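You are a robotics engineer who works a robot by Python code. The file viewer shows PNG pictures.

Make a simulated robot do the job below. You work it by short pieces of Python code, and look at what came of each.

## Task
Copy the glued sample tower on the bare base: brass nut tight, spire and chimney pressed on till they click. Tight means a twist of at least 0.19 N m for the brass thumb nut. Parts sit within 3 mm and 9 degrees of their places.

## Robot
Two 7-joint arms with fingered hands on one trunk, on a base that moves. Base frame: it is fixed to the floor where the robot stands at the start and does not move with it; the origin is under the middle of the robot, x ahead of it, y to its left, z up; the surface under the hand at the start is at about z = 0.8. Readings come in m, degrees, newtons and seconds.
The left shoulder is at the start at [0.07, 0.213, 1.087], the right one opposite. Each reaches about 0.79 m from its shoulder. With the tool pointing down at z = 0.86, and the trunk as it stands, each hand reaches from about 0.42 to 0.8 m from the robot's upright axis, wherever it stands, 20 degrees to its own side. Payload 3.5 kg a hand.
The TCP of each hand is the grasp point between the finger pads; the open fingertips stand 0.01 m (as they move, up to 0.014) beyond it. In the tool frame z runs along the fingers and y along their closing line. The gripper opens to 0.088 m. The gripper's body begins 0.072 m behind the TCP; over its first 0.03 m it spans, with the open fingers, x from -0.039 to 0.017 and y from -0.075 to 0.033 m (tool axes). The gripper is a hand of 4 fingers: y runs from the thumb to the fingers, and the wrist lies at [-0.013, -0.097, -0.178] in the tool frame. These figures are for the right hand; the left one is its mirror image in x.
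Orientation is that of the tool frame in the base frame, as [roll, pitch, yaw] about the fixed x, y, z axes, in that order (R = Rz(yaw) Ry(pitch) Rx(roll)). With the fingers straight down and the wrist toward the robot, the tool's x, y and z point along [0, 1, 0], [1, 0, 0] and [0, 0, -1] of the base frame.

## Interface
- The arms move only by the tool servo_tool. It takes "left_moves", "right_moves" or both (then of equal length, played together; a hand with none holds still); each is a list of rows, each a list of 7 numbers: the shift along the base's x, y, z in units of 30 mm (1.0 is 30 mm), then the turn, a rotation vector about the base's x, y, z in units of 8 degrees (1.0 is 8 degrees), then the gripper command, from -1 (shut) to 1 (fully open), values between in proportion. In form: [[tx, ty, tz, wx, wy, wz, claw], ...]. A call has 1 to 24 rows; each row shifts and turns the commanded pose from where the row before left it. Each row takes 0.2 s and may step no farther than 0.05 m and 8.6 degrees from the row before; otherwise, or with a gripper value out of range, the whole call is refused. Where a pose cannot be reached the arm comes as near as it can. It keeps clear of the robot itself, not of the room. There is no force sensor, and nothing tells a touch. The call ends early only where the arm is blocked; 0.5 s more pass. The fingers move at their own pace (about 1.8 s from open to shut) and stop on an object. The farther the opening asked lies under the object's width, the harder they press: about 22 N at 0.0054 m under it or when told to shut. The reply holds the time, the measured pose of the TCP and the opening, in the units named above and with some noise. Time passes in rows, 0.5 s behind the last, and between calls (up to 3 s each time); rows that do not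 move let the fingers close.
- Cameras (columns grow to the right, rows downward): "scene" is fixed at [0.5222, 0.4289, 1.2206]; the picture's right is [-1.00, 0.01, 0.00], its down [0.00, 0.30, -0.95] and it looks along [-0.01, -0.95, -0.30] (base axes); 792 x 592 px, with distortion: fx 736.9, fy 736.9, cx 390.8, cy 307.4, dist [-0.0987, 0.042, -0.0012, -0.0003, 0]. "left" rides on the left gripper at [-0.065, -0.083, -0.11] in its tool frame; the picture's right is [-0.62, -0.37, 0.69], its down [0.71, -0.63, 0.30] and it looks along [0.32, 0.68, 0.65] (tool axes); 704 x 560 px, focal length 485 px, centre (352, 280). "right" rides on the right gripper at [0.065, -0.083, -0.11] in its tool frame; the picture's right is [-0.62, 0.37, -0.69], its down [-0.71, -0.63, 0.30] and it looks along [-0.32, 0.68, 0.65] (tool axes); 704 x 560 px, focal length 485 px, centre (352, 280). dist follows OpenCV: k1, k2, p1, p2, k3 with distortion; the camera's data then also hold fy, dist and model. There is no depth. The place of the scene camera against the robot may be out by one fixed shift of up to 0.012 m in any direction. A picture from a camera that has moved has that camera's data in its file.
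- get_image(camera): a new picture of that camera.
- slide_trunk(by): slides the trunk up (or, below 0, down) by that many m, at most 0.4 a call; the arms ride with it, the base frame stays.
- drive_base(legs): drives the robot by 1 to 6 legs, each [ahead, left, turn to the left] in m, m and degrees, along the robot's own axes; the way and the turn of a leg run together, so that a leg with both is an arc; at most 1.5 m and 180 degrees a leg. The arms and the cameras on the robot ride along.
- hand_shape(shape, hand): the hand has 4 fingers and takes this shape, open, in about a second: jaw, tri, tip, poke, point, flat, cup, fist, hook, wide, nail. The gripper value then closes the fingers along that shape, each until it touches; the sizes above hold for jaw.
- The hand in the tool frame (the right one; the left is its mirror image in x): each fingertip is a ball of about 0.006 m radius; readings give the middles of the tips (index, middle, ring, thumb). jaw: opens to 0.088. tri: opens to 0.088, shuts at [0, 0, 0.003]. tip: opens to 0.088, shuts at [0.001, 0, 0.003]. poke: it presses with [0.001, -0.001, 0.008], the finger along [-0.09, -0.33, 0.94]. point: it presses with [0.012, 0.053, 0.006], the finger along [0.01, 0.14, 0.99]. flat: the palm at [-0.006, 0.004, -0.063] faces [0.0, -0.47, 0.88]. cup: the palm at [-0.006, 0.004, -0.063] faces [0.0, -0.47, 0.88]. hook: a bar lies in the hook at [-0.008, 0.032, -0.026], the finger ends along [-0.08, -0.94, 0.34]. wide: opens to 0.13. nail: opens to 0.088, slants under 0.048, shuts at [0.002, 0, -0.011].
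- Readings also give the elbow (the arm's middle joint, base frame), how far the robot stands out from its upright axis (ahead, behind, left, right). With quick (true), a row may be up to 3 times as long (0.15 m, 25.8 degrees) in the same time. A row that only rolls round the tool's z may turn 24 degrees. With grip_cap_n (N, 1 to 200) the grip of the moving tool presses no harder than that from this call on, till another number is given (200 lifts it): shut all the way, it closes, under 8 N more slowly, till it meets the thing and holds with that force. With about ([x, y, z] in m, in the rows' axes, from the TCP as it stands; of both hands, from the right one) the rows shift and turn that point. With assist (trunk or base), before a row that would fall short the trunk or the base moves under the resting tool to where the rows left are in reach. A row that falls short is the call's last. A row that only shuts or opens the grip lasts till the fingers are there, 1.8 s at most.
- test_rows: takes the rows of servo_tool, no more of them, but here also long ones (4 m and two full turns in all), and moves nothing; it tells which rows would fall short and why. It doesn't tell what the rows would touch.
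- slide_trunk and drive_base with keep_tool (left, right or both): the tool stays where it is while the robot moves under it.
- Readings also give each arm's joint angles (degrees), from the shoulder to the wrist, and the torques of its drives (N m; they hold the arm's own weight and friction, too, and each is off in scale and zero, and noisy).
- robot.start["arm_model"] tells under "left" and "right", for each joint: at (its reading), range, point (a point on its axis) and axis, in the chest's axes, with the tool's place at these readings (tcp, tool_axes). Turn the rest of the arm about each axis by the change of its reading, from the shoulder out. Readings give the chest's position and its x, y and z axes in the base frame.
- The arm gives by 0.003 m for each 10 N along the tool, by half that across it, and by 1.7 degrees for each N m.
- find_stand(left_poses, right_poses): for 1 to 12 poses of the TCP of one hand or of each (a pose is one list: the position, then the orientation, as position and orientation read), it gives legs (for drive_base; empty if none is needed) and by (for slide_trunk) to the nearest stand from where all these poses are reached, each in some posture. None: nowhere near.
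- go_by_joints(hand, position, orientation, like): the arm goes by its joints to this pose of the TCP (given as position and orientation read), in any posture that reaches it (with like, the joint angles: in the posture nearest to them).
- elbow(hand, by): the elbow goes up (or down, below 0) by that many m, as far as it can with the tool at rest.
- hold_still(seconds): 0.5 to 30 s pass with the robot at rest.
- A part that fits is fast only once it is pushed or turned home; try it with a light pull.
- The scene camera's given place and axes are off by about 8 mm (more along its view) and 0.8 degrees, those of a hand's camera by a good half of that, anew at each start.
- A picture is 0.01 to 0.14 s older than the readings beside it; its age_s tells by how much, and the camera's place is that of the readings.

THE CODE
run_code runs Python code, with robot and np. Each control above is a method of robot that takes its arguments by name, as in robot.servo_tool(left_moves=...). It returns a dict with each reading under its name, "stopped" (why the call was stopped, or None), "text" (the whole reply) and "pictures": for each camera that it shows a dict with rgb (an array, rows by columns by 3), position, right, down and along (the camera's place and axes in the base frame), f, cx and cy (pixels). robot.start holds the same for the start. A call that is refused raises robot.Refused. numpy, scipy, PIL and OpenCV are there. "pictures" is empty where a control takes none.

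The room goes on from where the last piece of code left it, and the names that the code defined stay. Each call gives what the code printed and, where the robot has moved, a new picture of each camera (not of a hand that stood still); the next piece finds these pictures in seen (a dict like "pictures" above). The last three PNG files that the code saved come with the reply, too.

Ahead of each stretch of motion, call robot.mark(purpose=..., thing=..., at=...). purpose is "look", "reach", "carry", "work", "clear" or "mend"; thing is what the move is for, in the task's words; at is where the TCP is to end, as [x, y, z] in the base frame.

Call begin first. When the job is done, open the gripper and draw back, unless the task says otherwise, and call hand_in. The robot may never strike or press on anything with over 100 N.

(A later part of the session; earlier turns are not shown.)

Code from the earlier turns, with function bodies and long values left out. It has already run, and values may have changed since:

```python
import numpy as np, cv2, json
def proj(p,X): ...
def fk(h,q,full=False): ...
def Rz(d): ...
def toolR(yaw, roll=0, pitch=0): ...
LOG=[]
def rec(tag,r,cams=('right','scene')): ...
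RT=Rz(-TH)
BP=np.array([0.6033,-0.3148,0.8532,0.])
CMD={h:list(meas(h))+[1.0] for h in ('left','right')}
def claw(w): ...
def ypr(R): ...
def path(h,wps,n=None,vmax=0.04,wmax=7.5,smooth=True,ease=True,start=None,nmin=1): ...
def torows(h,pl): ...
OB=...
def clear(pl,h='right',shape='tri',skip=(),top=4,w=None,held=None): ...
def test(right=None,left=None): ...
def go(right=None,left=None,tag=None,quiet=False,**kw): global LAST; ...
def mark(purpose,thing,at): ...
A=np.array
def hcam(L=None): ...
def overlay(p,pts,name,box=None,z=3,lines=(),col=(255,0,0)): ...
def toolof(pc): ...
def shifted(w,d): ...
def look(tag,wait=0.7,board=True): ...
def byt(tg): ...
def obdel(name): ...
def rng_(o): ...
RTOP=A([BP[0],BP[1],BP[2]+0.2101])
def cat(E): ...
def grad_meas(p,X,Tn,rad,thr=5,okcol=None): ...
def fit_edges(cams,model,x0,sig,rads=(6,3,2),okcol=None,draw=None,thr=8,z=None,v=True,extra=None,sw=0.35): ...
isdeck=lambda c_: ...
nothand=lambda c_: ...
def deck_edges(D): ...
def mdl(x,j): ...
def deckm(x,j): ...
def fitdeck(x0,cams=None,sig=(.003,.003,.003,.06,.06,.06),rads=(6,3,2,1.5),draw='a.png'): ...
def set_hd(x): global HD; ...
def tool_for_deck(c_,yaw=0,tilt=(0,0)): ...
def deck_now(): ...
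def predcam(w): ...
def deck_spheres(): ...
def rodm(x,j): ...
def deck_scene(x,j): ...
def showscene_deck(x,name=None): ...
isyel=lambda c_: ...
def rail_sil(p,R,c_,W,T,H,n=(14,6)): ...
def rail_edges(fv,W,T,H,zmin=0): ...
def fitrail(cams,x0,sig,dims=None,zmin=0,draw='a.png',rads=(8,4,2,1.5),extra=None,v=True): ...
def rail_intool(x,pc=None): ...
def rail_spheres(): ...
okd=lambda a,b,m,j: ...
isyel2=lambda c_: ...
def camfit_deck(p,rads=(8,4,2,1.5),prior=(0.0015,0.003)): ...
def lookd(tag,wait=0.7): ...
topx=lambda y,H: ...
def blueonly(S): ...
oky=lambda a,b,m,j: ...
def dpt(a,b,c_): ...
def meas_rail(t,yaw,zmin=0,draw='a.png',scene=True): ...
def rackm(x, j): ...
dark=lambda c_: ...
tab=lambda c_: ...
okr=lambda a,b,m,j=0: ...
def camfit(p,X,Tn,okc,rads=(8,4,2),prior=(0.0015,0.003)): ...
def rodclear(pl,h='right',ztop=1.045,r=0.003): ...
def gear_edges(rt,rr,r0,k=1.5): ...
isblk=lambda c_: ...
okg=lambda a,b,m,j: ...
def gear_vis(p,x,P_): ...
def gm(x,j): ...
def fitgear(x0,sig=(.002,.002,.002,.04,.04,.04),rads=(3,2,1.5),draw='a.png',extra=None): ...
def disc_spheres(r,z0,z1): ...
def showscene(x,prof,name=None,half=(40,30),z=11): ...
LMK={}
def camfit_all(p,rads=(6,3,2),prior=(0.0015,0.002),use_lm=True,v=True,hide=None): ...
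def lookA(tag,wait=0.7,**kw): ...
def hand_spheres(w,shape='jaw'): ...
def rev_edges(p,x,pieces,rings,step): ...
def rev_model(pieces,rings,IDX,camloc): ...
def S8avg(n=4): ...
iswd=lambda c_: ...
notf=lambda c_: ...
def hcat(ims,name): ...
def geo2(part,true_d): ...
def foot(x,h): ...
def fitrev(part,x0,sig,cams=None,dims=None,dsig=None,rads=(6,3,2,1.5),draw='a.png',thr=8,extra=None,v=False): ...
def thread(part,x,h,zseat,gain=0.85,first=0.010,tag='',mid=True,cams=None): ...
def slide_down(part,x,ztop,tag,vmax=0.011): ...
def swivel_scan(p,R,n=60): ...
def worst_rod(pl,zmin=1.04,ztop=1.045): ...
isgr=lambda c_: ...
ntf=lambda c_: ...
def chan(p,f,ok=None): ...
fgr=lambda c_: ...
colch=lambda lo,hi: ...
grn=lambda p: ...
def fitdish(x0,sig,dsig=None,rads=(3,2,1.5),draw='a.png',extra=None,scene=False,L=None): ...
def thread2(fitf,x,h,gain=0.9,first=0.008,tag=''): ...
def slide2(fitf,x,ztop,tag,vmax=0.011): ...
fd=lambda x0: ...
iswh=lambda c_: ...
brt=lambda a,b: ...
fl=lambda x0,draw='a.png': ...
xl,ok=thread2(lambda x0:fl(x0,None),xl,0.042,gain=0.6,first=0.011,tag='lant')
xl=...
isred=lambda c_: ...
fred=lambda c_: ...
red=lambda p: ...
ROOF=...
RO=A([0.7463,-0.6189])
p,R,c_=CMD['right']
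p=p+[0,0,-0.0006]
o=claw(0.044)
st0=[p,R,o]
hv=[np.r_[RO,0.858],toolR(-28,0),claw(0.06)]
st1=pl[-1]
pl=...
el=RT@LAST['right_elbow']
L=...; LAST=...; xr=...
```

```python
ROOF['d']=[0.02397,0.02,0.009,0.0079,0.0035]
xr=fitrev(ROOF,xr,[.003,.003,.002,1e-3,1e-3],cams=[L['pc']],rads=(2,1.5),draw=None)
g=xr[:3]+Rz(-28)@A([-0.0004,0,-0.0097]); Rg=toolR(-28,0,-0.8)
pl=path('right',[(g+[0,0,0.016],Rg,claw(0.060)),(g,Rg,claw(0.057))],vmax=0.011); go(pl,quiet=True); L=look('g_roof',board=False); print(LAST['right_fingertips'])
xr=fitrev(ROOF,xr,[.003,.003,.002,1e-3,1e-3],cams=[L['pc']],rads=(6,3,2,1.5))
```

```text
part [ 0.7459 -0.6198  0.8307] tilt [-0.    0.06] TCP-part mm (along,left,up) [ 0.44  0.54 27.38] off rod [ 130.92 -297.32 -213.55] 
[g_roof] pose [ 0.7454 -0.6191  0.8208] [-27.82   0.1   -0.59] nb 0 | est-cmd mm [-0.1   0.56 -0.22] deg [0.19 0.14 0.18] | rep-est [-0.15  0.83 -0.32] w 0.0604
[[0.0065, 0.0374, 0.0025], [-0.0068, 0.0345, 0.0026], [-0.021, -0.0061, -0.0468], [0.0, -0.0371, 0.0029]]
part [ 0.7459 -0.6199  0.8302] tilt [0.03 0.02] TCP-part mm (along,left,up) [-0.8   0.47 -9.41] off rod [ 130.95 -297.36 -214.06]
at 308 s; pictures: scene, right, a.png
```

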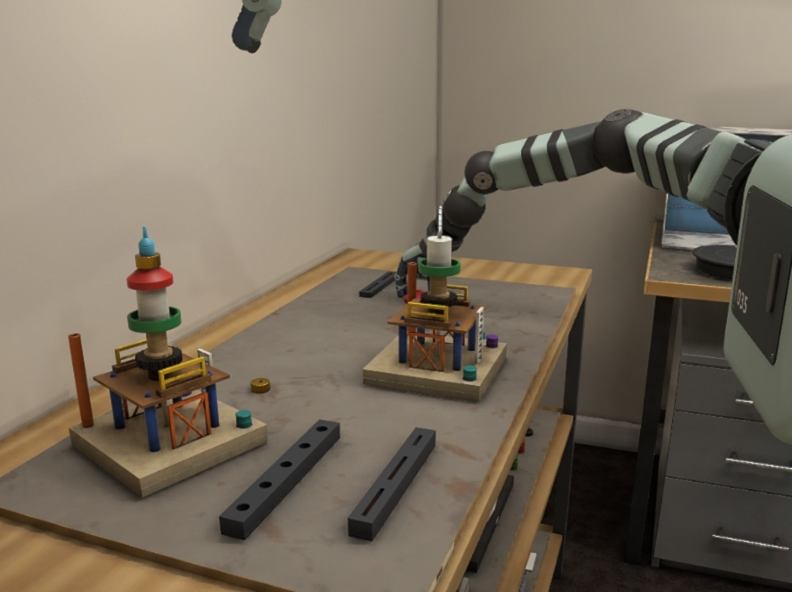

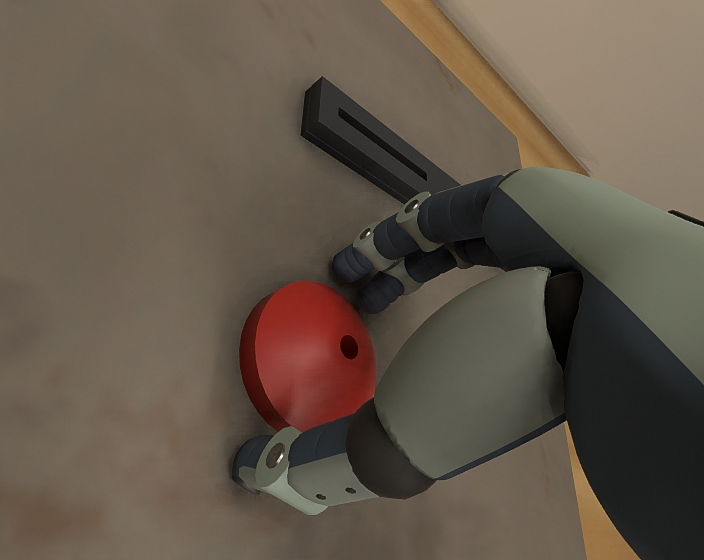

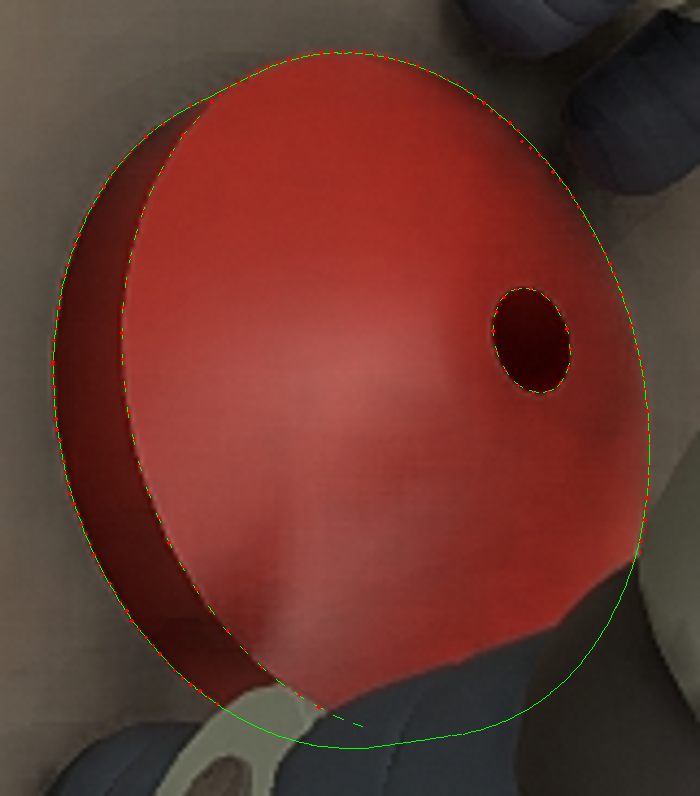

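```python
w=shifted(CMD['right'],Rz(-28)@A([0.0005,-0.0004,-0.0016]))
go([w,[w[0],w[1],-1.0]],grip_cap_n=9,quiet=True); L=look('c_roof',board=False); print(LAST['right_fingertips'])
xr=fitrev(ROOF,xr,[.003,.003,.002,.05,.05],cams=[L['pc']],rads=(6,3,2,1.5),draw=None); set_hd(xr)
if np.hypot(*xr[3:5])<0.06 and 0.038<LAST['right_grip_width']<0.052:
    mark('carry','red roof',[BP[0],BP[1],1.011]); obdel('roof'); w=CMD['right']
    go([shifted(w,[0,0,0.003]),shifted(w,[0,0,0.010]),shifted(w,[-0.002,0.002,0.022])],quiet=True); L=look('l_roof',board=False); print(LAST['right_fingertips'])
    xr=fitrev(ROOF,deck_now(),[.003,.003,.002,.1,.1],cams=[L['pc']],rads=(6,3,2,1.5))
```

```text
[c_roof] pose [ 0.7458 -0.619   0.8193] [-27.77   0.07  -0.34] nb 0 | est-cmd mm [0.11 0.68 0.1 ] deg [0.27 0.37 0.23] | rep-est [0.16 1.02 0.16] w 0.0425
[[0.0071, 0.0272, 0.0033], [-0.007, 0.0282, 0.0031], [-0.0217, -0.0062, -0.051], [0.0001, -0.0269, 0.0022]]
part [ 0.7474 -0.6205  0.8289] tilt [0.27 0.44] TCP-part mm (along,left,up) [-2.14  0.55 -9.6 ] off rod [ 132.47 -297.96 -215.36] 
[l_roof] pose [ 0.7432 -0.6167  0.8408] [-27.81  -0.03  -0.56] nb 0 | est-cmd mm [-0.57  0.28 -0.48] deg [0.08 0.22 0.19] | rep-est [-0.85  0.42 -0.72] w 0.0422
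[[0.0072, 0.0282, 0.0036], [-0.007, 0.0282, 0.0031], [-0.0215, -0.004, -0.0546], [0.0001, -0.0269, 0.0022]]
part [ 0.7451 -0.6181  0.8503] tilt [0.66 1.27] TCP-part mm (along,left,up) [-2.32  0.32 -9.51] off rod [ 130.17 -295.58 -193.93]
at 311 s; pictures: scene, right, a.png
```

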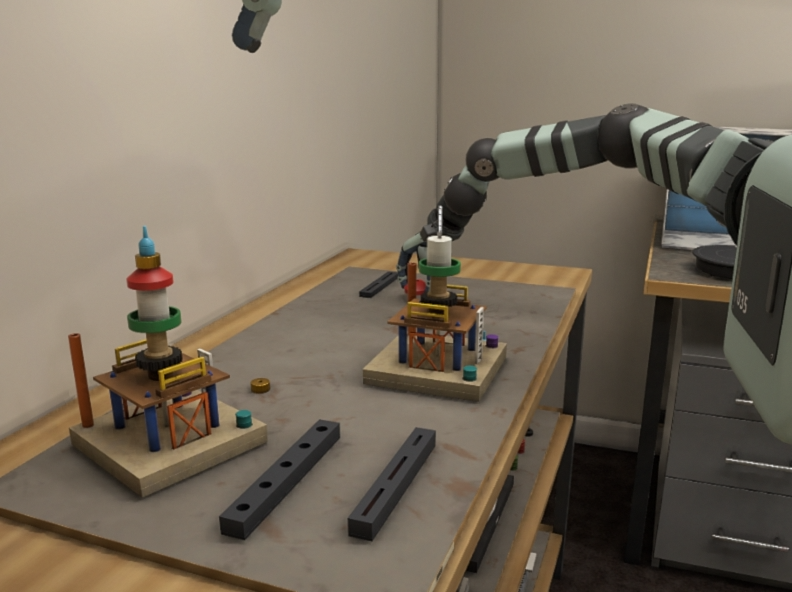

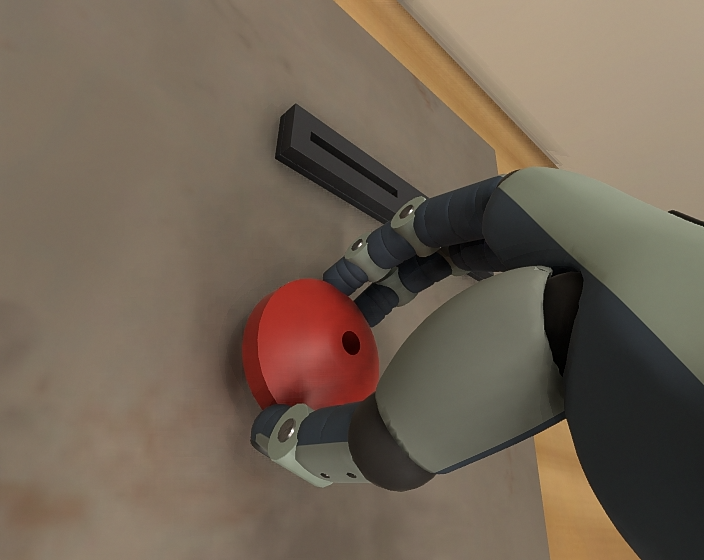

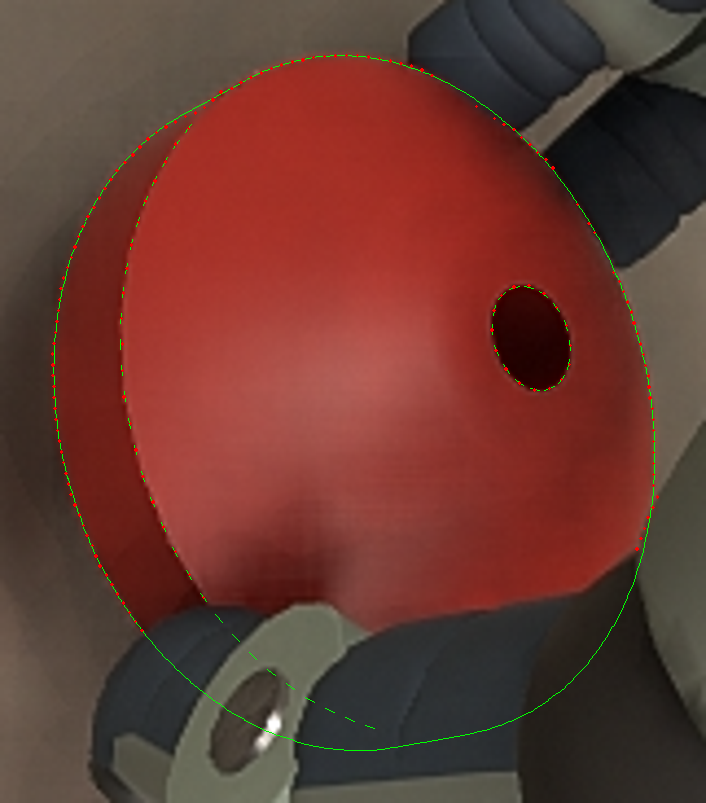

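```python
set_hd(xr); LAST=robot.hold_still(seconds=2.0); L=look('l_roof2',board=False,wait=0); print(LAST['right_fingertips'])
xr=fitrev(ROOF,deck_now(),[.003,.003,.002,.1,.1],cams=[L['pc']],rads=(4,2,1.5),draw=None)
```

```text
[l_roof2] pose [ 0.743  -0.6166  0.8407] [-27.84  -0.01  -0.54] nb 0 | est-cmd mm [-0.27  0.13 -0.11] deg [0.11 0.23 0.16] | rep-est [-0.4   0.2  -0.17] w 0.0422
[[0.0072, 0.0282, 0.0036], [-0.007, 0.0282, 0.0031], [-0.0222, -0.0045, -0.0557], [0.0001, -0.0269, 0.0022]]
part [ 0.7449 -0.618   0.8502] tilt [0.64 1.23] TCP-part mm (along,left,up) [-2.35  0.34 -9.48] off rod [ 129.91 -295.47 -194.07]
at 313 s; pictures: scene
```

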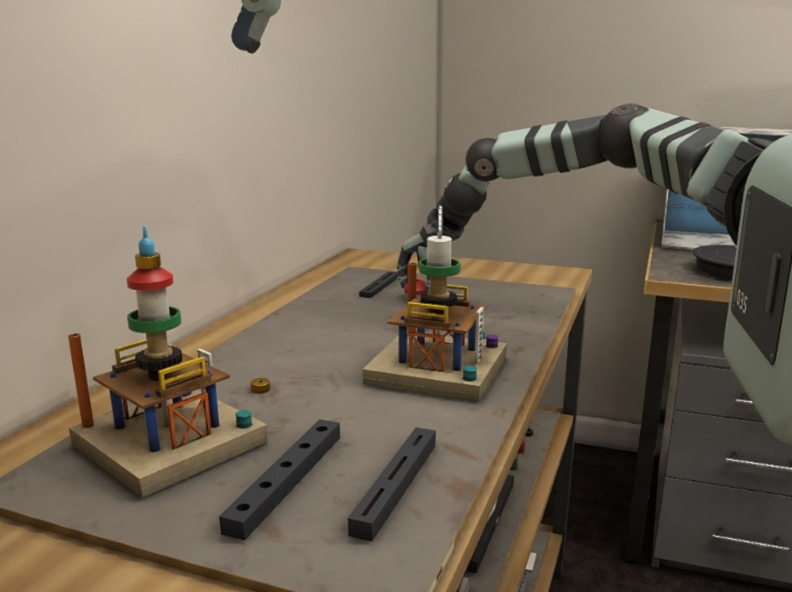

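```python
set_hd(xr); yq=np.degrees(xr[5])+35
hv=tool_for_deck(RTOP+[0,0,0.0245],yq)
pl=path('right',[tool_for_deck([0.735,-0.595,0.93],yq-30),tool_for_deck([0.66,-0.43,1.07],yq-8),tool_for_deck(RTOP+[0.004,-0.01,0.034],yq),hv],vmax=0.034)
clear(pl,shape='tri',held=disc_spheres(0.024,-0.02,-0.01),w=0.044,top=4); rodclear(pl)
go(pl,quiet=True); L=lookA('o_roof')
fr=lambda x0,draw='a.png':fitrev(ROOF,x0,[.002,.002,.002,.1,.1],cams=[LOG[-1]['pc']],v=True,draw=draw,rads=(4,2,1.5))
xr=fr(deck_now(),None); foot(xr,0.02); showscene(xr,[(0.009,0),(0.024,-0.012),(0.024,-0.02)],'b.png')
```

```text
n 14 ik 0.1 q [155.  63.  59. 120.  79.  -7. -33.] clear mm: [('rod', 10, 13, 60), ('floor', 24, 1, 59), ('lantT', 47, 14, 63), ('dishT', 80, 14, 57)]
rod clearance (forearm,hand): [(197, 172), (197, 163), (195, 151), (188, 132), (178, 113), (171, 100), (169, 95), (170, 98), (175, 109), (177, 97), (175, 67), (172, 36), (170, 12), (165, 5)] elbow [ 0.35  -0.533  1.224]
  camfit n deck/board/lm 89 20 1 d mm [ 0.59  0.84 -0.26] deg [ 0.   -0.01 -0.01] deck mm [ 0.07 -0.11] deg 0.17
[o_roof] pose [ 0.6128 -0.3234  1.0585] [ 7.1   1.59 -0.54] | est-cmd mm [ 0.23 -1.19 -0.73] deg [ 0.21  0.02 -0.05] w 0.0423 q [157.  63.  57. 120.  78.  -8. -33.]
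fit [ 0.6153 -0.3234  1.0682  0.0013  0.0001  0.6085] 
 sd*1e3 [0.08 0.04 0.12 2.06 2.33 0.1 ] n [123] rms 0.18
part [ 0.6153 -0.3234  1.0682] tilt [0.08 0.01] TCP-part mm (along,left,up) [-2.5   0.27 -9.64] off rod [ 0.34 -0.87 23.93] 
foot off rod mm [ 0.31 -0.87  3.93]
at 316 s; pictures: scene, right, b.png
```

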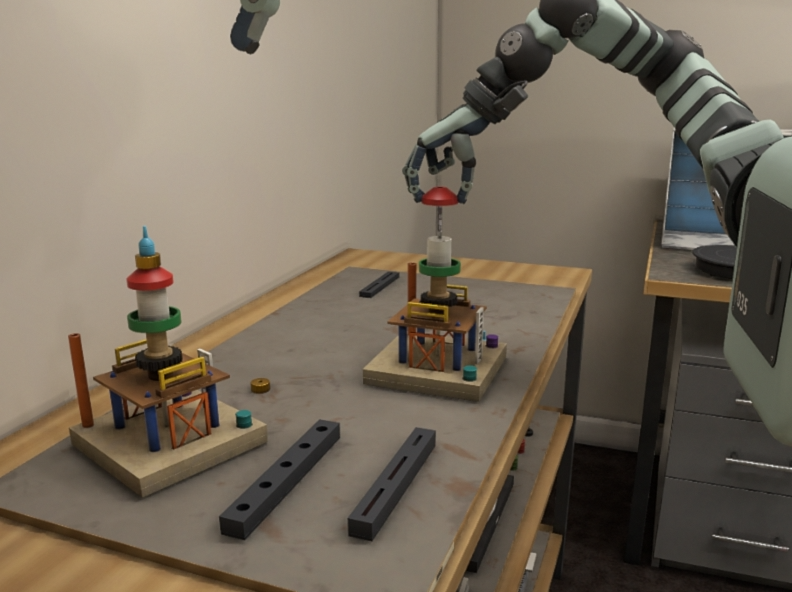

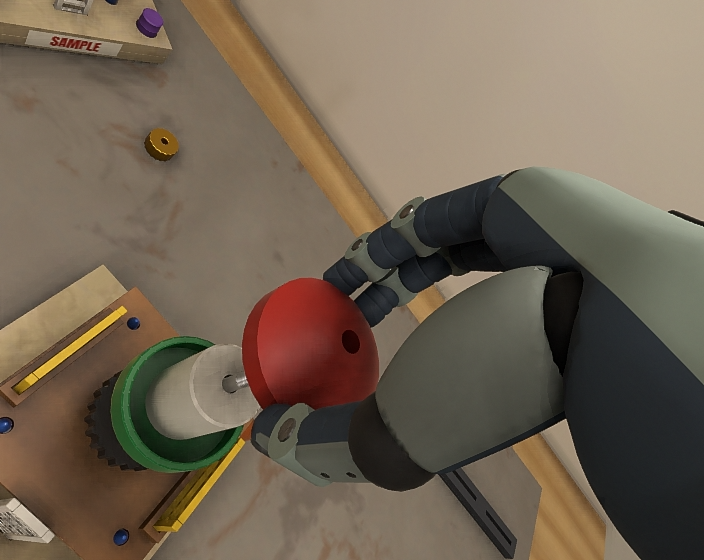

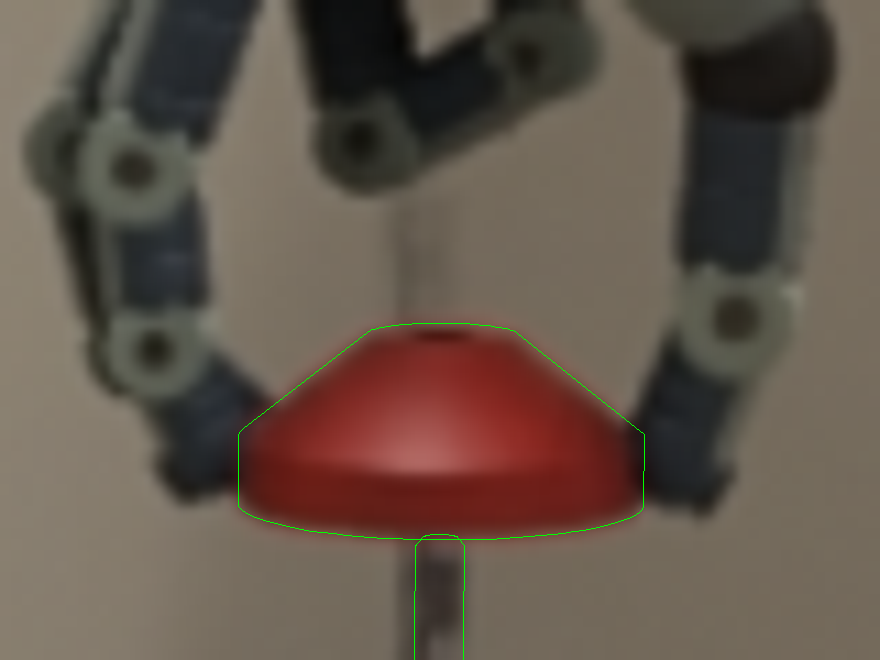

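```python
xr,ok=thread2(lambda x0:fr(x0,None),xr,0.02,gain=0.8,first=0.008,tag='roof')
if ok: xr=slide2(fr,xr,1.0217,'roof',vmax=0.009); showscene(xr,[(0.009,0),(0.024,-0.012),(0.024,-0.02)],'b.png')
```

```text
foot off rod mm [ 0.31 -0.87  3.93]
  camfit n deck/board/lm 83 21 1 d mm [ 0.25  0.76 -0.57] deg [ 0.   -0.02  0.01] deck mm [ 0.04 -0.09] deg 0.15
[i_roof] pose [ 0.6122 -0.3231  1.0476] [ 7.08  1.57 -0.53] | est-cmd mm [-0.35 -0.33  1.05] deg [-0.03  0.08 -0.03] w 0.0419 q [156.  64.  56. 121.  78.  -7. -32.]
fit [ 0.6148 -0.3231  1.0572  0.0027 -0.0043  0.6081] 
 sd*1e3 [0.08 0.04 0.12 1.98 2.14 0.1 ] n [126] rms 0.18
part [ 0.6148 -0.3231  1.0572] tilt [ 0.15 -0.25] TCP-part mm (along,left,up) [-2.57  0.34 -9.57] off rod [-0.19 -0.57 12.98] 
foot off rod mm [-0.25 -0.48 -7.02]
moved in grip deg 0.29 mm -0.06
  camfit n deck/board/lm 92 21 1 d mm [-0.3   0.51 -0.01] deg [-0.01  0.06  0.12] deck mm [ 0.24 -0.12] deg 0.15
[d_roof] pose [ 0.6132 -0.3225  1.013 ] [ 7.08  1.07 -0.56] | est-cmd mm [ 0.82 -0.    0.84] deg [-0.24  0.07  0.  ] w 0.0413 q [153.  66.  54. 125.  75.  -1. -31.]
fit [ 0.616  -0.323   1.0224  0.009  -0.0358  0.6082] 
 sd*1e3 [0.09 0.04 0.13 2.43 1.83 0.1 ] n [121] rms 0.18
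part [ 0.616  -0.323   1.0224] tilt [ 0.52 -2.05] TCP-part mm (along,left,up) [-2.68  0.83 -9.43] off rod [  1.02  -0.51 -21.84]
at 319 s; pictures: scene, right, a.png, b.png
```

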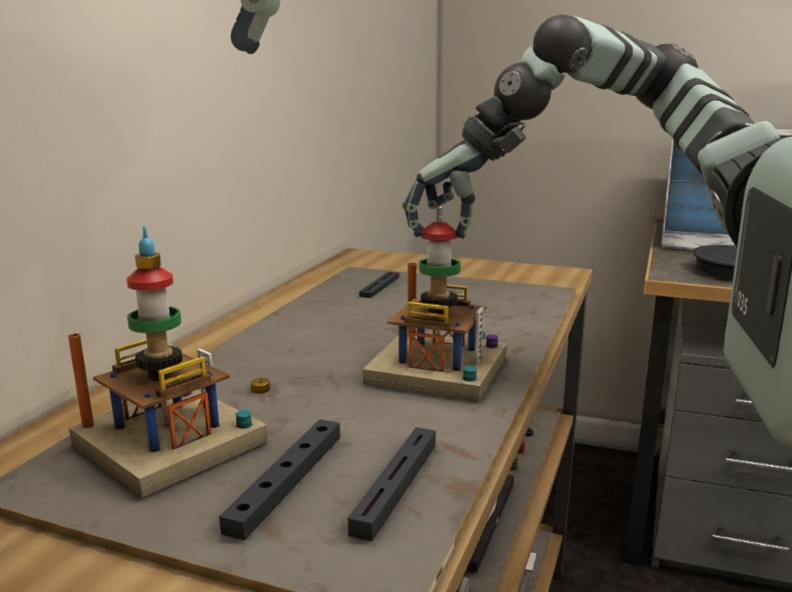

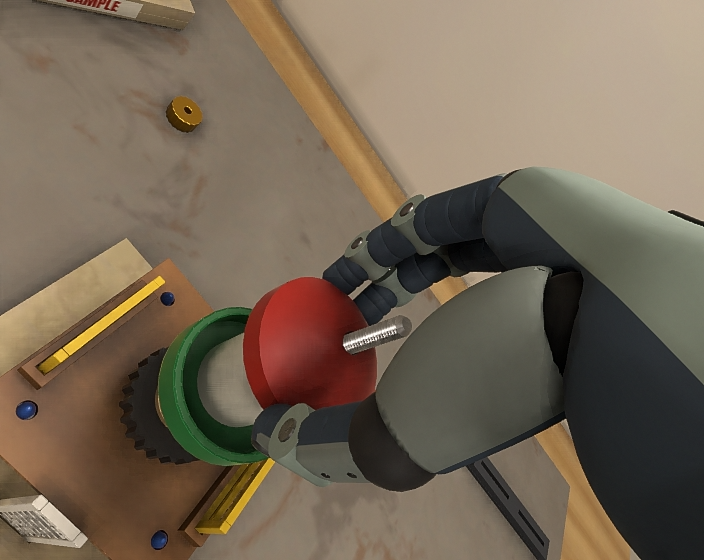

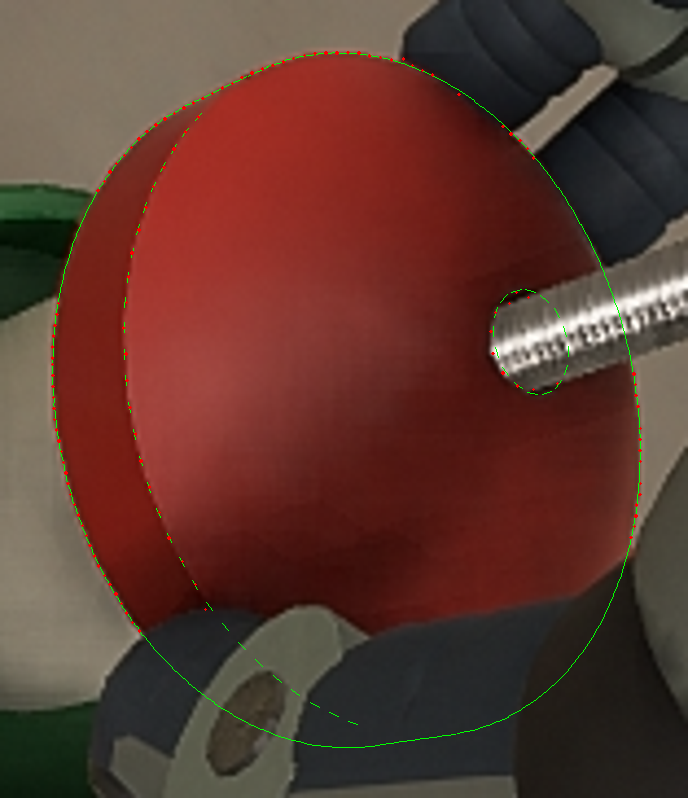

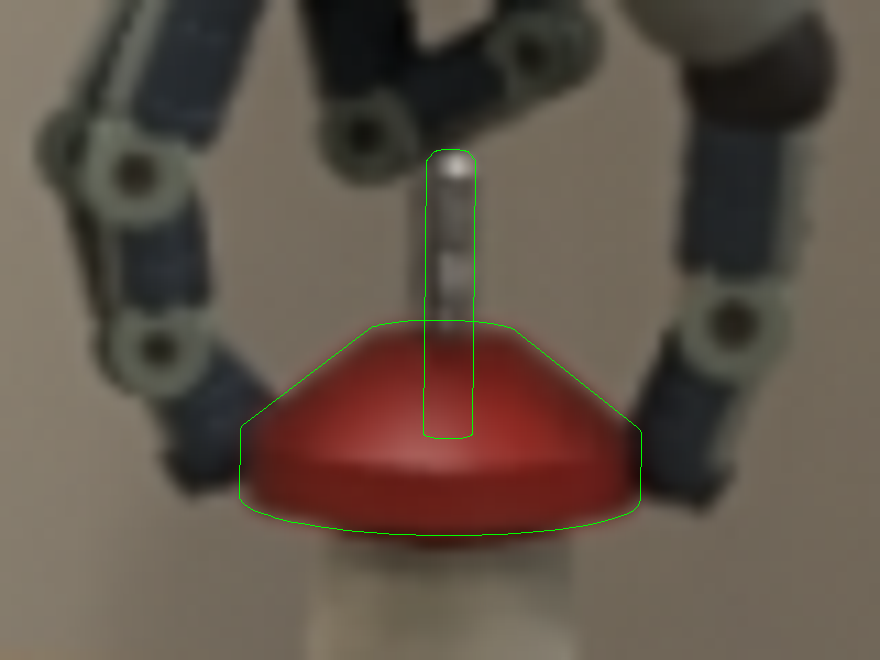

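```python
OB['roofT']=(BP[0],BP[1],0.024,1.0094); OB['roofU']=(BP[0],BP[1],0.012,1.0214)
NU=A([0.8165,-0.1829])
for yw in (-10,-20,-30):
    s_=swivel_scan(np.r_[NU,0.82],toolR(yw,0)); print(yw,len(s_),[(a[0],a[1]) for a in s_[::max(1,len(s_)//6)]])
p,R,c_=CMD['right']; p=p+[-0.0004,0,-0.0006]; o=claw(0.058); st0=[p,R,o]
hv=[np.r_[NU,0.852],toolR(-25,0),claw(0.036)]
pl=[[p,R,c_],st0,[p+[0,0,0.008],R,o]]; st1=pl[-1]
pl+=path('right',[(p+[0,0,0.06],None,o),(A([0.70,-0.235,1.08]),toolR(-12,0),claw(0.045)),(A([0.80,-0.185,1.0]),toolR(-25,0),claw(0.036)),(A([0.815,-0.183,0.90]),toolR(-25,0),None),hv],start=st1,vmax=0.04)
clear(pl[2:],shape='tri',top=6); rodclear(pl); worst_rod(pl); test(pl[:24])
print([k for k in LAST if 'allow' in k],[LAST[k] for k in LAST if 'allow' in k])
x_,R_,pts,axs=fk('right',A(LAST['right_joint angles']),True); print('J7 axis in tool',R_.T@axs[6],'point',R_.T@(pts[6]-x_))
```

```text
-10 25 [(47, [0.52, -0.34, 1.05]), (56, [0.5, -0.33, 0.99]), (95, [0.52, -0.29, 1.16]), (112, [0.51, -0.26, 1.18]), (138, [0.49, -0.2, 1.18]), (151, [0.48, -0.17, 1.17]), (152, [0.48, -0.16, 1.17])]
-20 22 [(63, [0.52, -0.32, 1.03]), (63, [0.52, -0.31, 1.07]), (85, [0.52, -0.29, 1.12]), (111, [0.52, -0.26, 1.15]), (128, [0.51, -0.24, 1.17]), (156, [0.49, -0.18, 1.17]), (163, [0.48, -0.16, 1.17]), (164, [0.48, -0.16, 1.17])]
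-30 27 [(86, [0.52, -0.28, 1.07]), (100, [0.52, -0.27, 1.1]), (102, [0.48, -0.28, 0.93]), (116, [0.48, -0.26, 0.93]), (133, [0.51, -0.23, 1.14]), (142, [0.51, -0.22, 1.15]), (173, [0.48, -0.16, 1.16])]
n 14 ik 0.1 q [107.   8.  47.  57.  60.   1.  -3.] clear mm: [('roofT', 3, 1, 0), ('lantT', 14, 1, 0), ('roofU', 15, 1, 0), ('rod', 20, 1, 25), ('nut', 21, 14, 28), ('sampledeck', 27, 14, 55)]
rod clearance (forearm,hand): [(124, -3), (124, 19), (131, 21), (147, 23), (164, 22), (167, 31), (170, 63), (173, 97), (167, 117), (156, 139), (147, 153), (132, 161), (111, 162), (90, 157), (73, 155), (65, 155)] elbow [ 0.517 -0.268  1.154]
worst forearm clearance [103, 103, 107, 116, 114, 97, 67, 47, 35, 31, 33, 34, 26, 20, 19, 19]
every row is in reach
right fingertips at the last pose, as now bent (base frame): [[0.723, -0.478, 0.849], [0.712, -0.488, 0.848], [0.679, -0.476, 0.908], [0.679, -0.444, 0.85]]
["right joints allow a turn about the tool's z of"] [[230.0, -220.0]]
J7 axis in tool [0.     0.6018 0.7987] point [-0.0126 -0.0638 -0.1339]
at 319 s; pictures: scene
```

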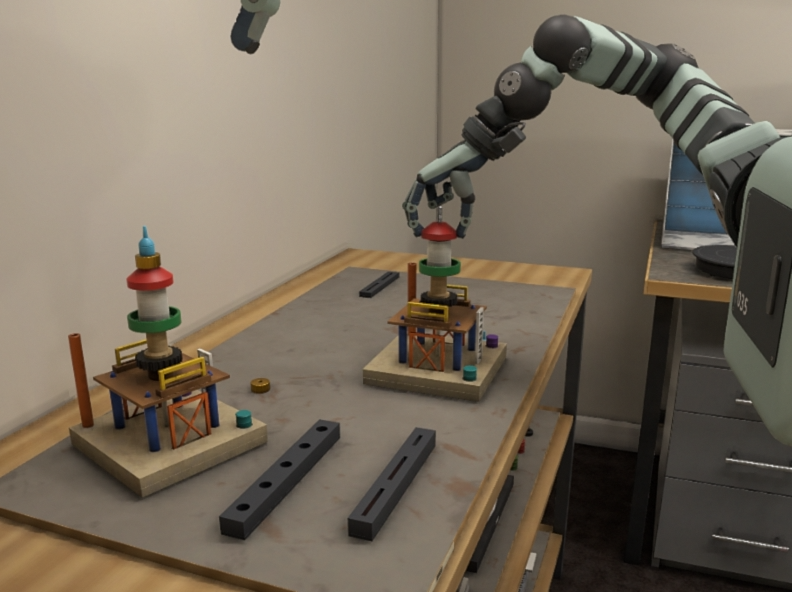

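```python
mark('clear','red roof',pl[5][0]); go(pl[:6],quiet=True); L=lookA('rel_roof',wait=0.2); xr=fitrev(ROOF,np.r_[RTOP[:2],1.0214,0,0,0],[.002,.002,.002,.05,.05],cams=[L['pc']],draw=None)
pl=path('right',[(A([0.70,-0.235,1.08]),toolR(-14,0),claw(0.045)),(A([0.80,-0.183,1.0]),toolR(-27,0),claw(0.036)),(A([0.815,-0.183,0.90]),toolR(-27,0),None),[hv[0],toolR(-27),hv[2]]],vmax=0.04); worst_rod(pl)
mark('reach','brass nut',np.r_[NU,0.82]); go(pl); L=look('h_nut',board=False)
c=proj(L['pc'],A([np.r_[NU,0.817]]))[0]; overlay(L['pc'],[],'a.png',np.r_[c-50,c+50],8)
```

```text
camfit n deck/board/lm 58 34 1 d mm [-1.27  0.47 -0.77] deg [ 0.03  0.05 -0.02] deck mm [ 0.44 -0.04] deg 0.51
[rel_roof] pose [ 0.6453 -0.29    1.0736] [ 0.38  0.61 -0.51] | est-cmd mm [ 1.28  1.2  -1.47] deg [-0.1  -0.19  0.13] w 0.0526 q [155.  49.  54. 112.  75.  -8. -24.]
part [ 0.6155 -0.322   1.0203] tilt [0.08 0.15] TCP-part mm (along,left,up) [30.04 31.78 53.31] off rod [  0.53   0.56 -23.9 ] 
worst forearm clearance [81, 56, 41, 33, 32, 35, 35, 28, 22, 21, 22]
t325.9 right at [ 0.8183 -0.1843  0.8541] ypr [-27.1   0.1   0.2] err mm [ 1.8 -1.4  2.1] deg [ 0.18  0.13 -0.1 ] w 0.0365 
  q [110.2, 4.2, 36.6, 58.8, 55.8, -5.9, 4.9] tq [18.08, 0.87, 2.45, -3.56, 0.12, 0.47, 0.07] elb [ 0.513 -0.256  1.168] chest [ 0.1277 -0.0991  1.0879]
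[h_nut] pose [ 0.8165 -0.1833  0.8521] [-27.13  -0.     0.24] nb 0 | est-cmd mm [ 0.02 -0.42  0.06] deg [ 0.11  0.21 -0.13] | rep-est [ 0.03 -0.63  0.1 ] w 0.0365
at 326 s; pictures: scene, right, a.png
```

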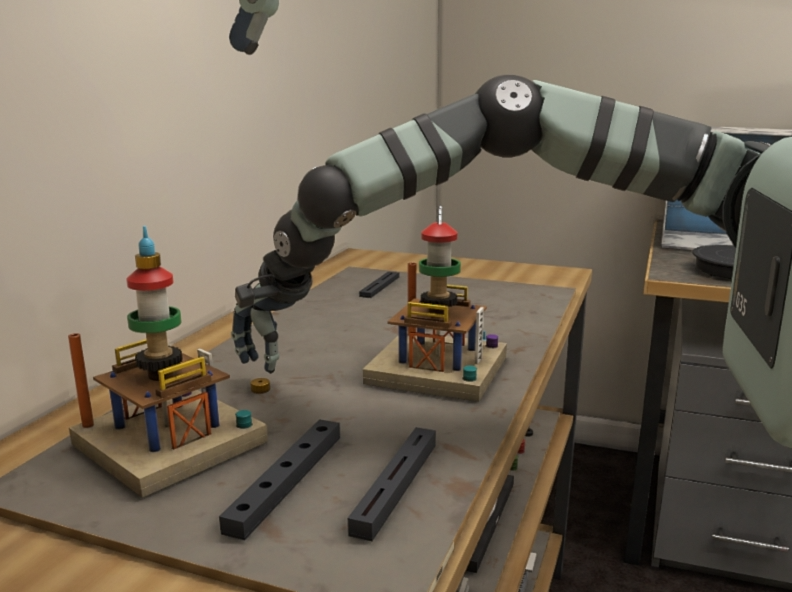

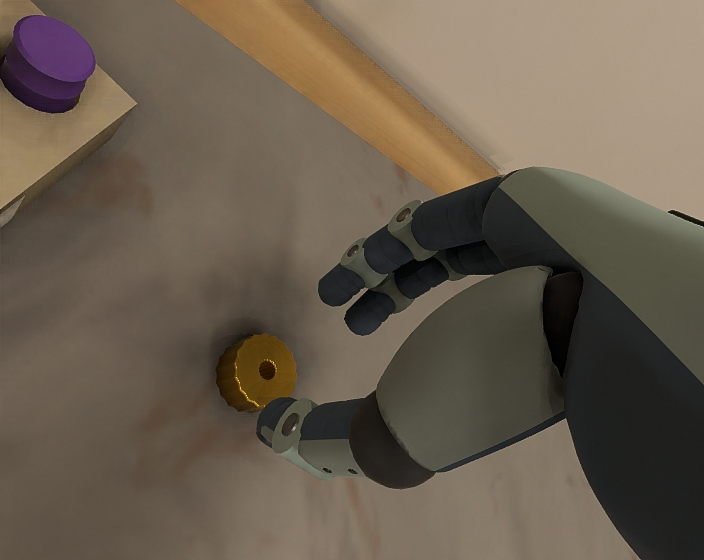

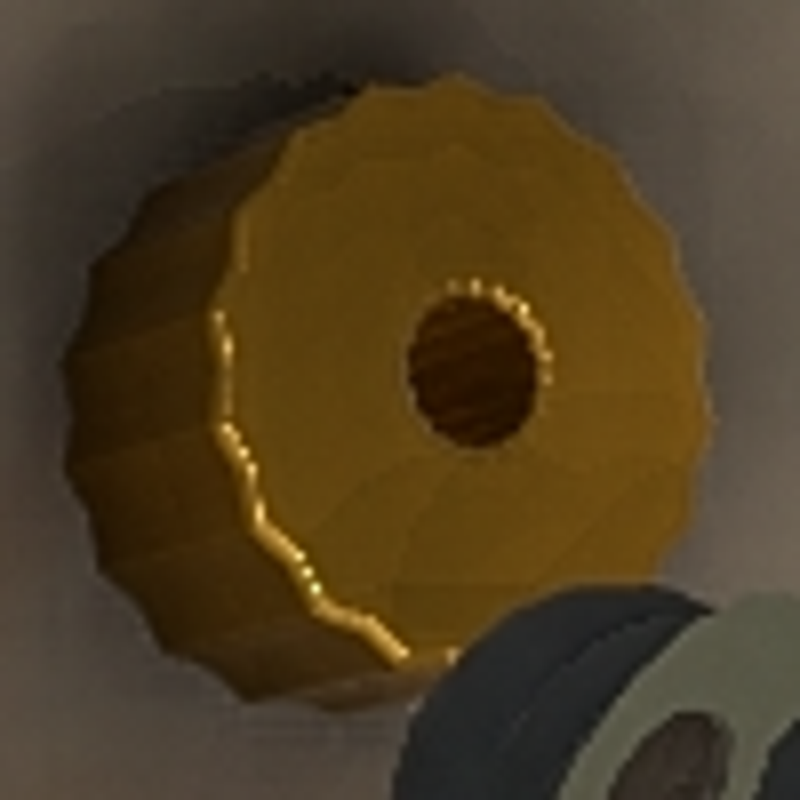

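```python
isbr=lambda c_:(c_[:,0]>2.3*c_[:,2])&(c_[:,0]<1.75*c_[:,1])
fbr=lambda c_:np.clip(330*(c_[...,0]-c_[...,2])/(c_[...,0]+c_[...,2]+8)-40,0,200)
NUT=dict(geo=lambda d:([[(d[0]-0.0005,0),(d[0],-0.0006),(d[0],-d[1]+0.0006),(d[0]-0.0005,-d[1])]],[(d[2],0,0,360,20)]),d=[0.0123,0.012,0.0033],
  col=(lambda a,b:(isbr(a)|isbr(b))&notf(a)&notf(b),lambda a,b:(isbr(a)^isbr(b))&notf(a)&notf(b)))
def nut_cams(L=None): 
    pc=(L or LOG[-1])['pc']; q=dict(pc); c_=pc['rgb'].astype(float); return pc
for cams in ([L['pc']],[byt('d_deck')['pc']],[byt('d_gear')['pc']],[S8avg()]):
    xn=fitrev(NUT,np.r_[NU,0.8225,0,0,0],[.003,.003,.002,1e-3,1e-3],dsig=[.001,.002,.0005],cams=cams,rads=(6,3,2,1.5),v=False,extra=lambda y:[(y[2]-y[7]-0.8101)/0.0001],draw='a.png' if cams[0] is L['pc'] else None,thr=5)
```

```text
part [ 0.817  -0.1827  0.8224] tilt [0.01 0.01] TCP-part mm (along,left,up) [-0.18 -0.79 29.62] off rod [ 202.07  139.82 -221.78] [12.63 12.34  3.25]
part [ 0.8168 -0.1825  0.8221] tilt [0.01 0.  ] TCP-part mm (along,left,up) [ 0.14 -0.84 29.97] off rod [ 201.8   140.01 -222.13] [12.74 11.99  2.82]
part [ 0.8176 -0.1826  0.8221] tilt [0.01 0.01] TCP-part mm (along,left,up) [-0.63 -1.16 29.93] off rod [ 202.63  139.94 -222.09] [12.75 12.03  2.9 ]
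part [ 0.8172 -0.1825  0.8222] tilt [0. 0.] TCP-part mm (along,left,up) [-0.23 -1.06 29.9 ] off rod [ 202.24  140.04 -222.06] [12.6  12.06  3.3 ]
at 326 s; pictures: a.png
```

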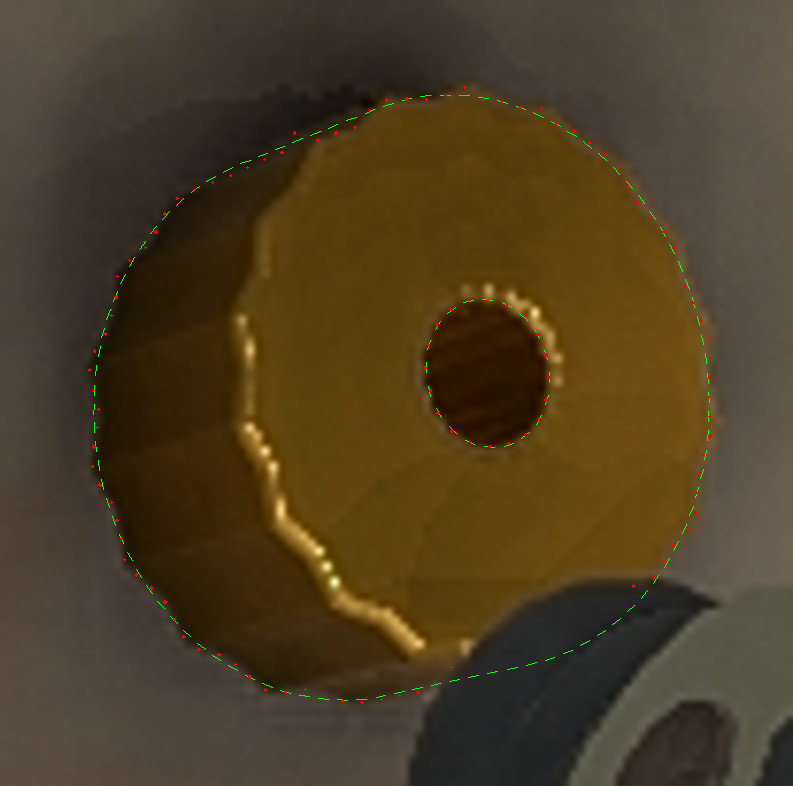

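```python
NUT['d']=[0.01265,0.0121,0.00325]
fn=lambda x0,draw='a.png',sg=(.002,.002,.002,.1,.1),scene=False:fitrev(NUT,x0,sg,cams=[LOG[-1]['pc']]+([S8avg()] if scene else []),rads=(5,3,2,1.5),draw=draw,thr=5)
xn=fn(np.r_[0.817,-0.1827,0.8223,0,0,0],None,(.002,.002,.002,1e-3,1e-3))
off=A([-0.0012,0,-0.0017]); g=xn[:3]+Rz(-27)@off
go(path('right',[(g,toolR(-27,0,-0.5),claw(0.034))],vmax=0.013),quiet=True); L=look('g_nut',board=False); print(LAST['right_fingertips'],RT@LAST['right_elbow'])
xn=fn(xn,None,(.002,.002,.002,1e-3,1e-3)); e=Rz(27)@(toolof(L['pc'])[0]-xn[:3])-off
if np.abs(e).max()<0.002:
    w=shifted(CMD['right'],-0.8*Rz(-27)@e); go([w,[w[0],w[1],-1.0]],grip_cap_n=10,quiet=True); L=look('c_nut',board=False); print(LAST['right_fingertips'])
    xn=fn(xn,None,(.002,.002,.002,.05,.05)); set_hd(xn)
    if np.hypot(*xn[3:5])<0.08 and 0.016<LAST['right_grip_width']<0.03:
        mark('carry','brass nut',[BP[0],BP[1],1.054]); obdel('nut'); LMK.pop('nut',None); w=CMD['right']
        go([shifted(w,[0,0,0.003]),shifted(w,[0,0,0.012]),shifted(w,[-0.002,0,0.028])],quiet=True); L=look('l_nut',board=False); print(LAST['right_fingertips']); xn=fn(deck_now())
```

```text
part [ 0.8169 -0.1825  0.8227] tilt [0.01 0.01] TCP-part mm (along,left,up) [ 0.01 -0.93 29.33] off rod [ 201.96  140.03 -221.49] 
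[g_nut] pose [ 0.8159 -0.1815  0.8213] [-27.07  -0.02  -0.46] nb 0 | est-cmd mm [0.09 0.45 0.23] deg [ 0.    0.04 -0.07] | rep-est [0.13 0.67 0.34] w 0.0347
[[0.0068, 0.0232, 0.0025], [-0.0078, 0.0225, 0.003], [-0.0205, -0.0055, -0.0463], [-0.0001, -0.023, 0.0017]] [ 0.5163 -0.2528  1.1476]
part [ 0.8172 -0.1822  0.8229] tilt [-0.01  0.02] TCP-part mm (along,left,up) [-1.47  0.09 -1.63] off rod [ 202.25  140.28 -221.34] 
[c_nut] pose [ 0.816  -0.1814  0.8213] [-27.05  -0.05  -0.45] nb 0 | est-cmd mm [-0.09  0.3   0.08] deg [-0.02  0.07 -0.05] | rep-est [-0.14  0.45  0.12] w 0.0217
[[0.0071, 0.0157, 0.0025], [-0.0079, 0.016, 0.0029], [-0.0207, -0.0063, -0.0495], [0.0, -0.017, 0.0025]]
part [ 0.8162 -0.1822  0.8228] tilt [-1.83  0.55] TCP-part mm (along,left,up) [-0.59  0.7  -1.51] off rod [ 201.25  140.27 -221.43] 
[l_nut] pose [ 0.8131 -0.182   0.8495] [-27.13   0.01  -0.52] nb 0 | est-cmd mm [-0.87 -0.63  0.18] deg [-0.   -0.02 -0.13] | rep-est [-1.3  -0.94  0.28] w 0.0207
[[0.0078, 0.0152, 0.0026], [-0.0067, 0.0159, 0.0031], [-0.0207, -0.0038, -0.0553], [0.0012, -0.0166, 0.0023]]
part [ 0.8134 -0.1824  0.851 ] tilt [0.32 1.27] TCP-part mm (along,left,up) [-0.37  0.24 -1.56] off rod [ 198.4   140.15 -193.2 ]
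at 330 s; pictures: scene, right, a.png
```

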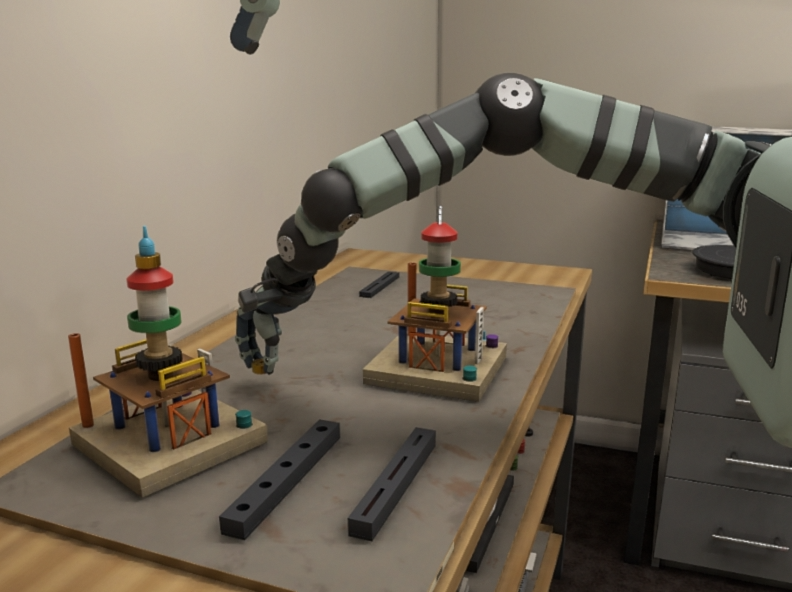

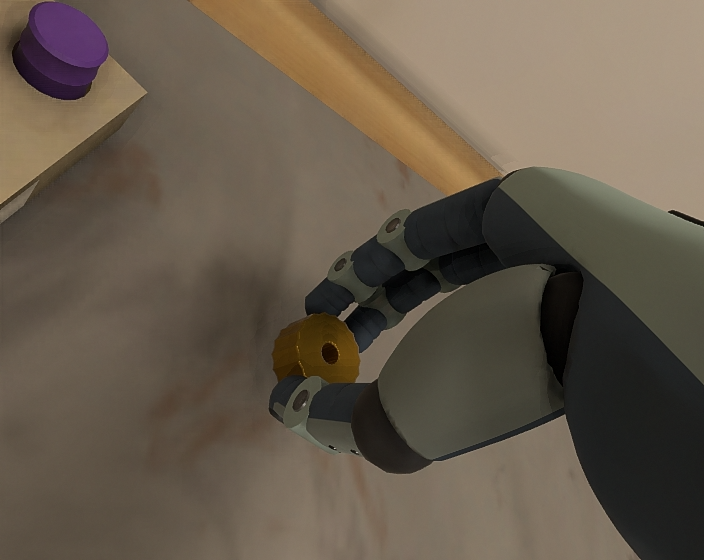

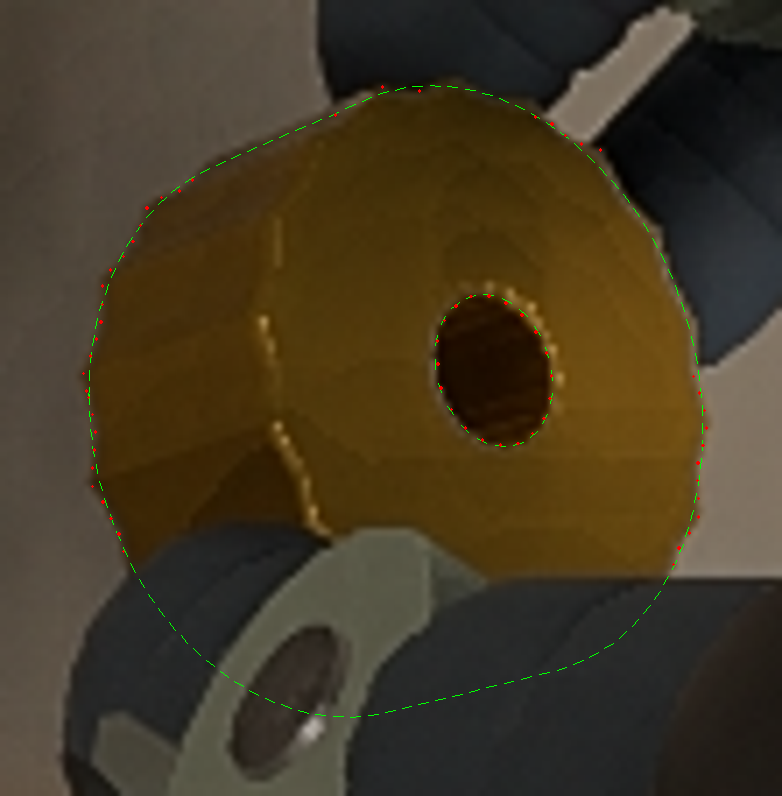

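```python
set_hd(xn)
def rows_long(wps):
    return torows('right',wps)
base=[[A([0.80,-0.183,1.0]),toolR(-27),-1.0],[A([0.70,-0.235,1.08]),toolR(0),-1.0]]
for y1 in (90,120,150,180):
    w=base+[[np.r_[RTOP[:2],1.06],toolR(y_),-1.0] for y_ in np.arange(30,y1+1,30)]+[[np.r_[RTOP[:2],1.05],toolR(y_),-1.0] for y_ in np.arange(y1-30,-151,-30)]
    try: print(y1,[int(round(ypr(a[1])[0])) for a in w],robot.test_rows(right_moves=torows('right',w))['text'][:420])
    except Exception as e: print(y1,e)
```

```text
90 [-27, 0, 30, 60, 90, 60, 30, 0, -30, -60, -90, -120, -150] right hand would fall short: row 13 (row 13: the arm would meet the robot's body; short by 0.0 m and 22.0 degrees; another posture of the arm reaches the last pose; with assist the robot looks for a place from which the rows are in reach)
right fingertips at the last pose, as now bent (base frame): [[0.445, -0.532, 1.048], [0.443, -0.518, 1.048], [0.46, -0.501, 1.106], [0.476, -0.52, 1.049]]
120 [-27, 0, 30, 60, 90, 120, 90, 60, 30, 0, -30, -60, -90, -120, -150] right hand would fall short: row 15 (row 15: the arm would meet the robot's body; short by 0.0 m and 22.0 degrees; another posture of the arm reaches the last pose; with assist the robot looks for a place from which the rows are in reach)
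right fingertips at the last pose, as now bent (base frame): [[0.445, -0.532, 1.048], [0.443, -0.518, 1.048], [0.46, -0.501, 1.106], [0.476, -0.52, 1.049]]
150 [-27, 0, 30, 60, 90, 120, 150, 120, 90, 60, 30, 0, -30, -60, -90, -120, -150] right hand would fall short: row 17 (row 17: the arm would meet the robot's body; short by 0.0 m and 22.0 degrees; another posture of the arm reaches the last pose; with assist the robot looks for a place from which the rows are in reach)
right fingertips at the last pose, as now bent (base frame): [[0.445, -0.532, 1.048], [0.443, -0.518, 1.048], [0.46, -0.501, 1.106], [0.476, -0.52, 1.049]]
180 [-27, 0, 30, 60, 90, 120, 150, 180, 150, 120, 90, 60, 30, 0, -30, -60, -90, -120, -150] right hand would fall short: row 19 (row 19: the arm would meet the robot's body; short by 0.0 m and 22.0 degrees; another posture of the arm reaches the last pose; with assist the robot looks for a place from which the rows are in reach)
right fingertips at the last pose, as now bent (base frame): [[0.445, -0.532, 1.048], [0.443, -0.518, 1.048], [0.46, -0.501, 1.106], [0.476, -0.52, 1.049]]
at 330 s; pictures: scene
```

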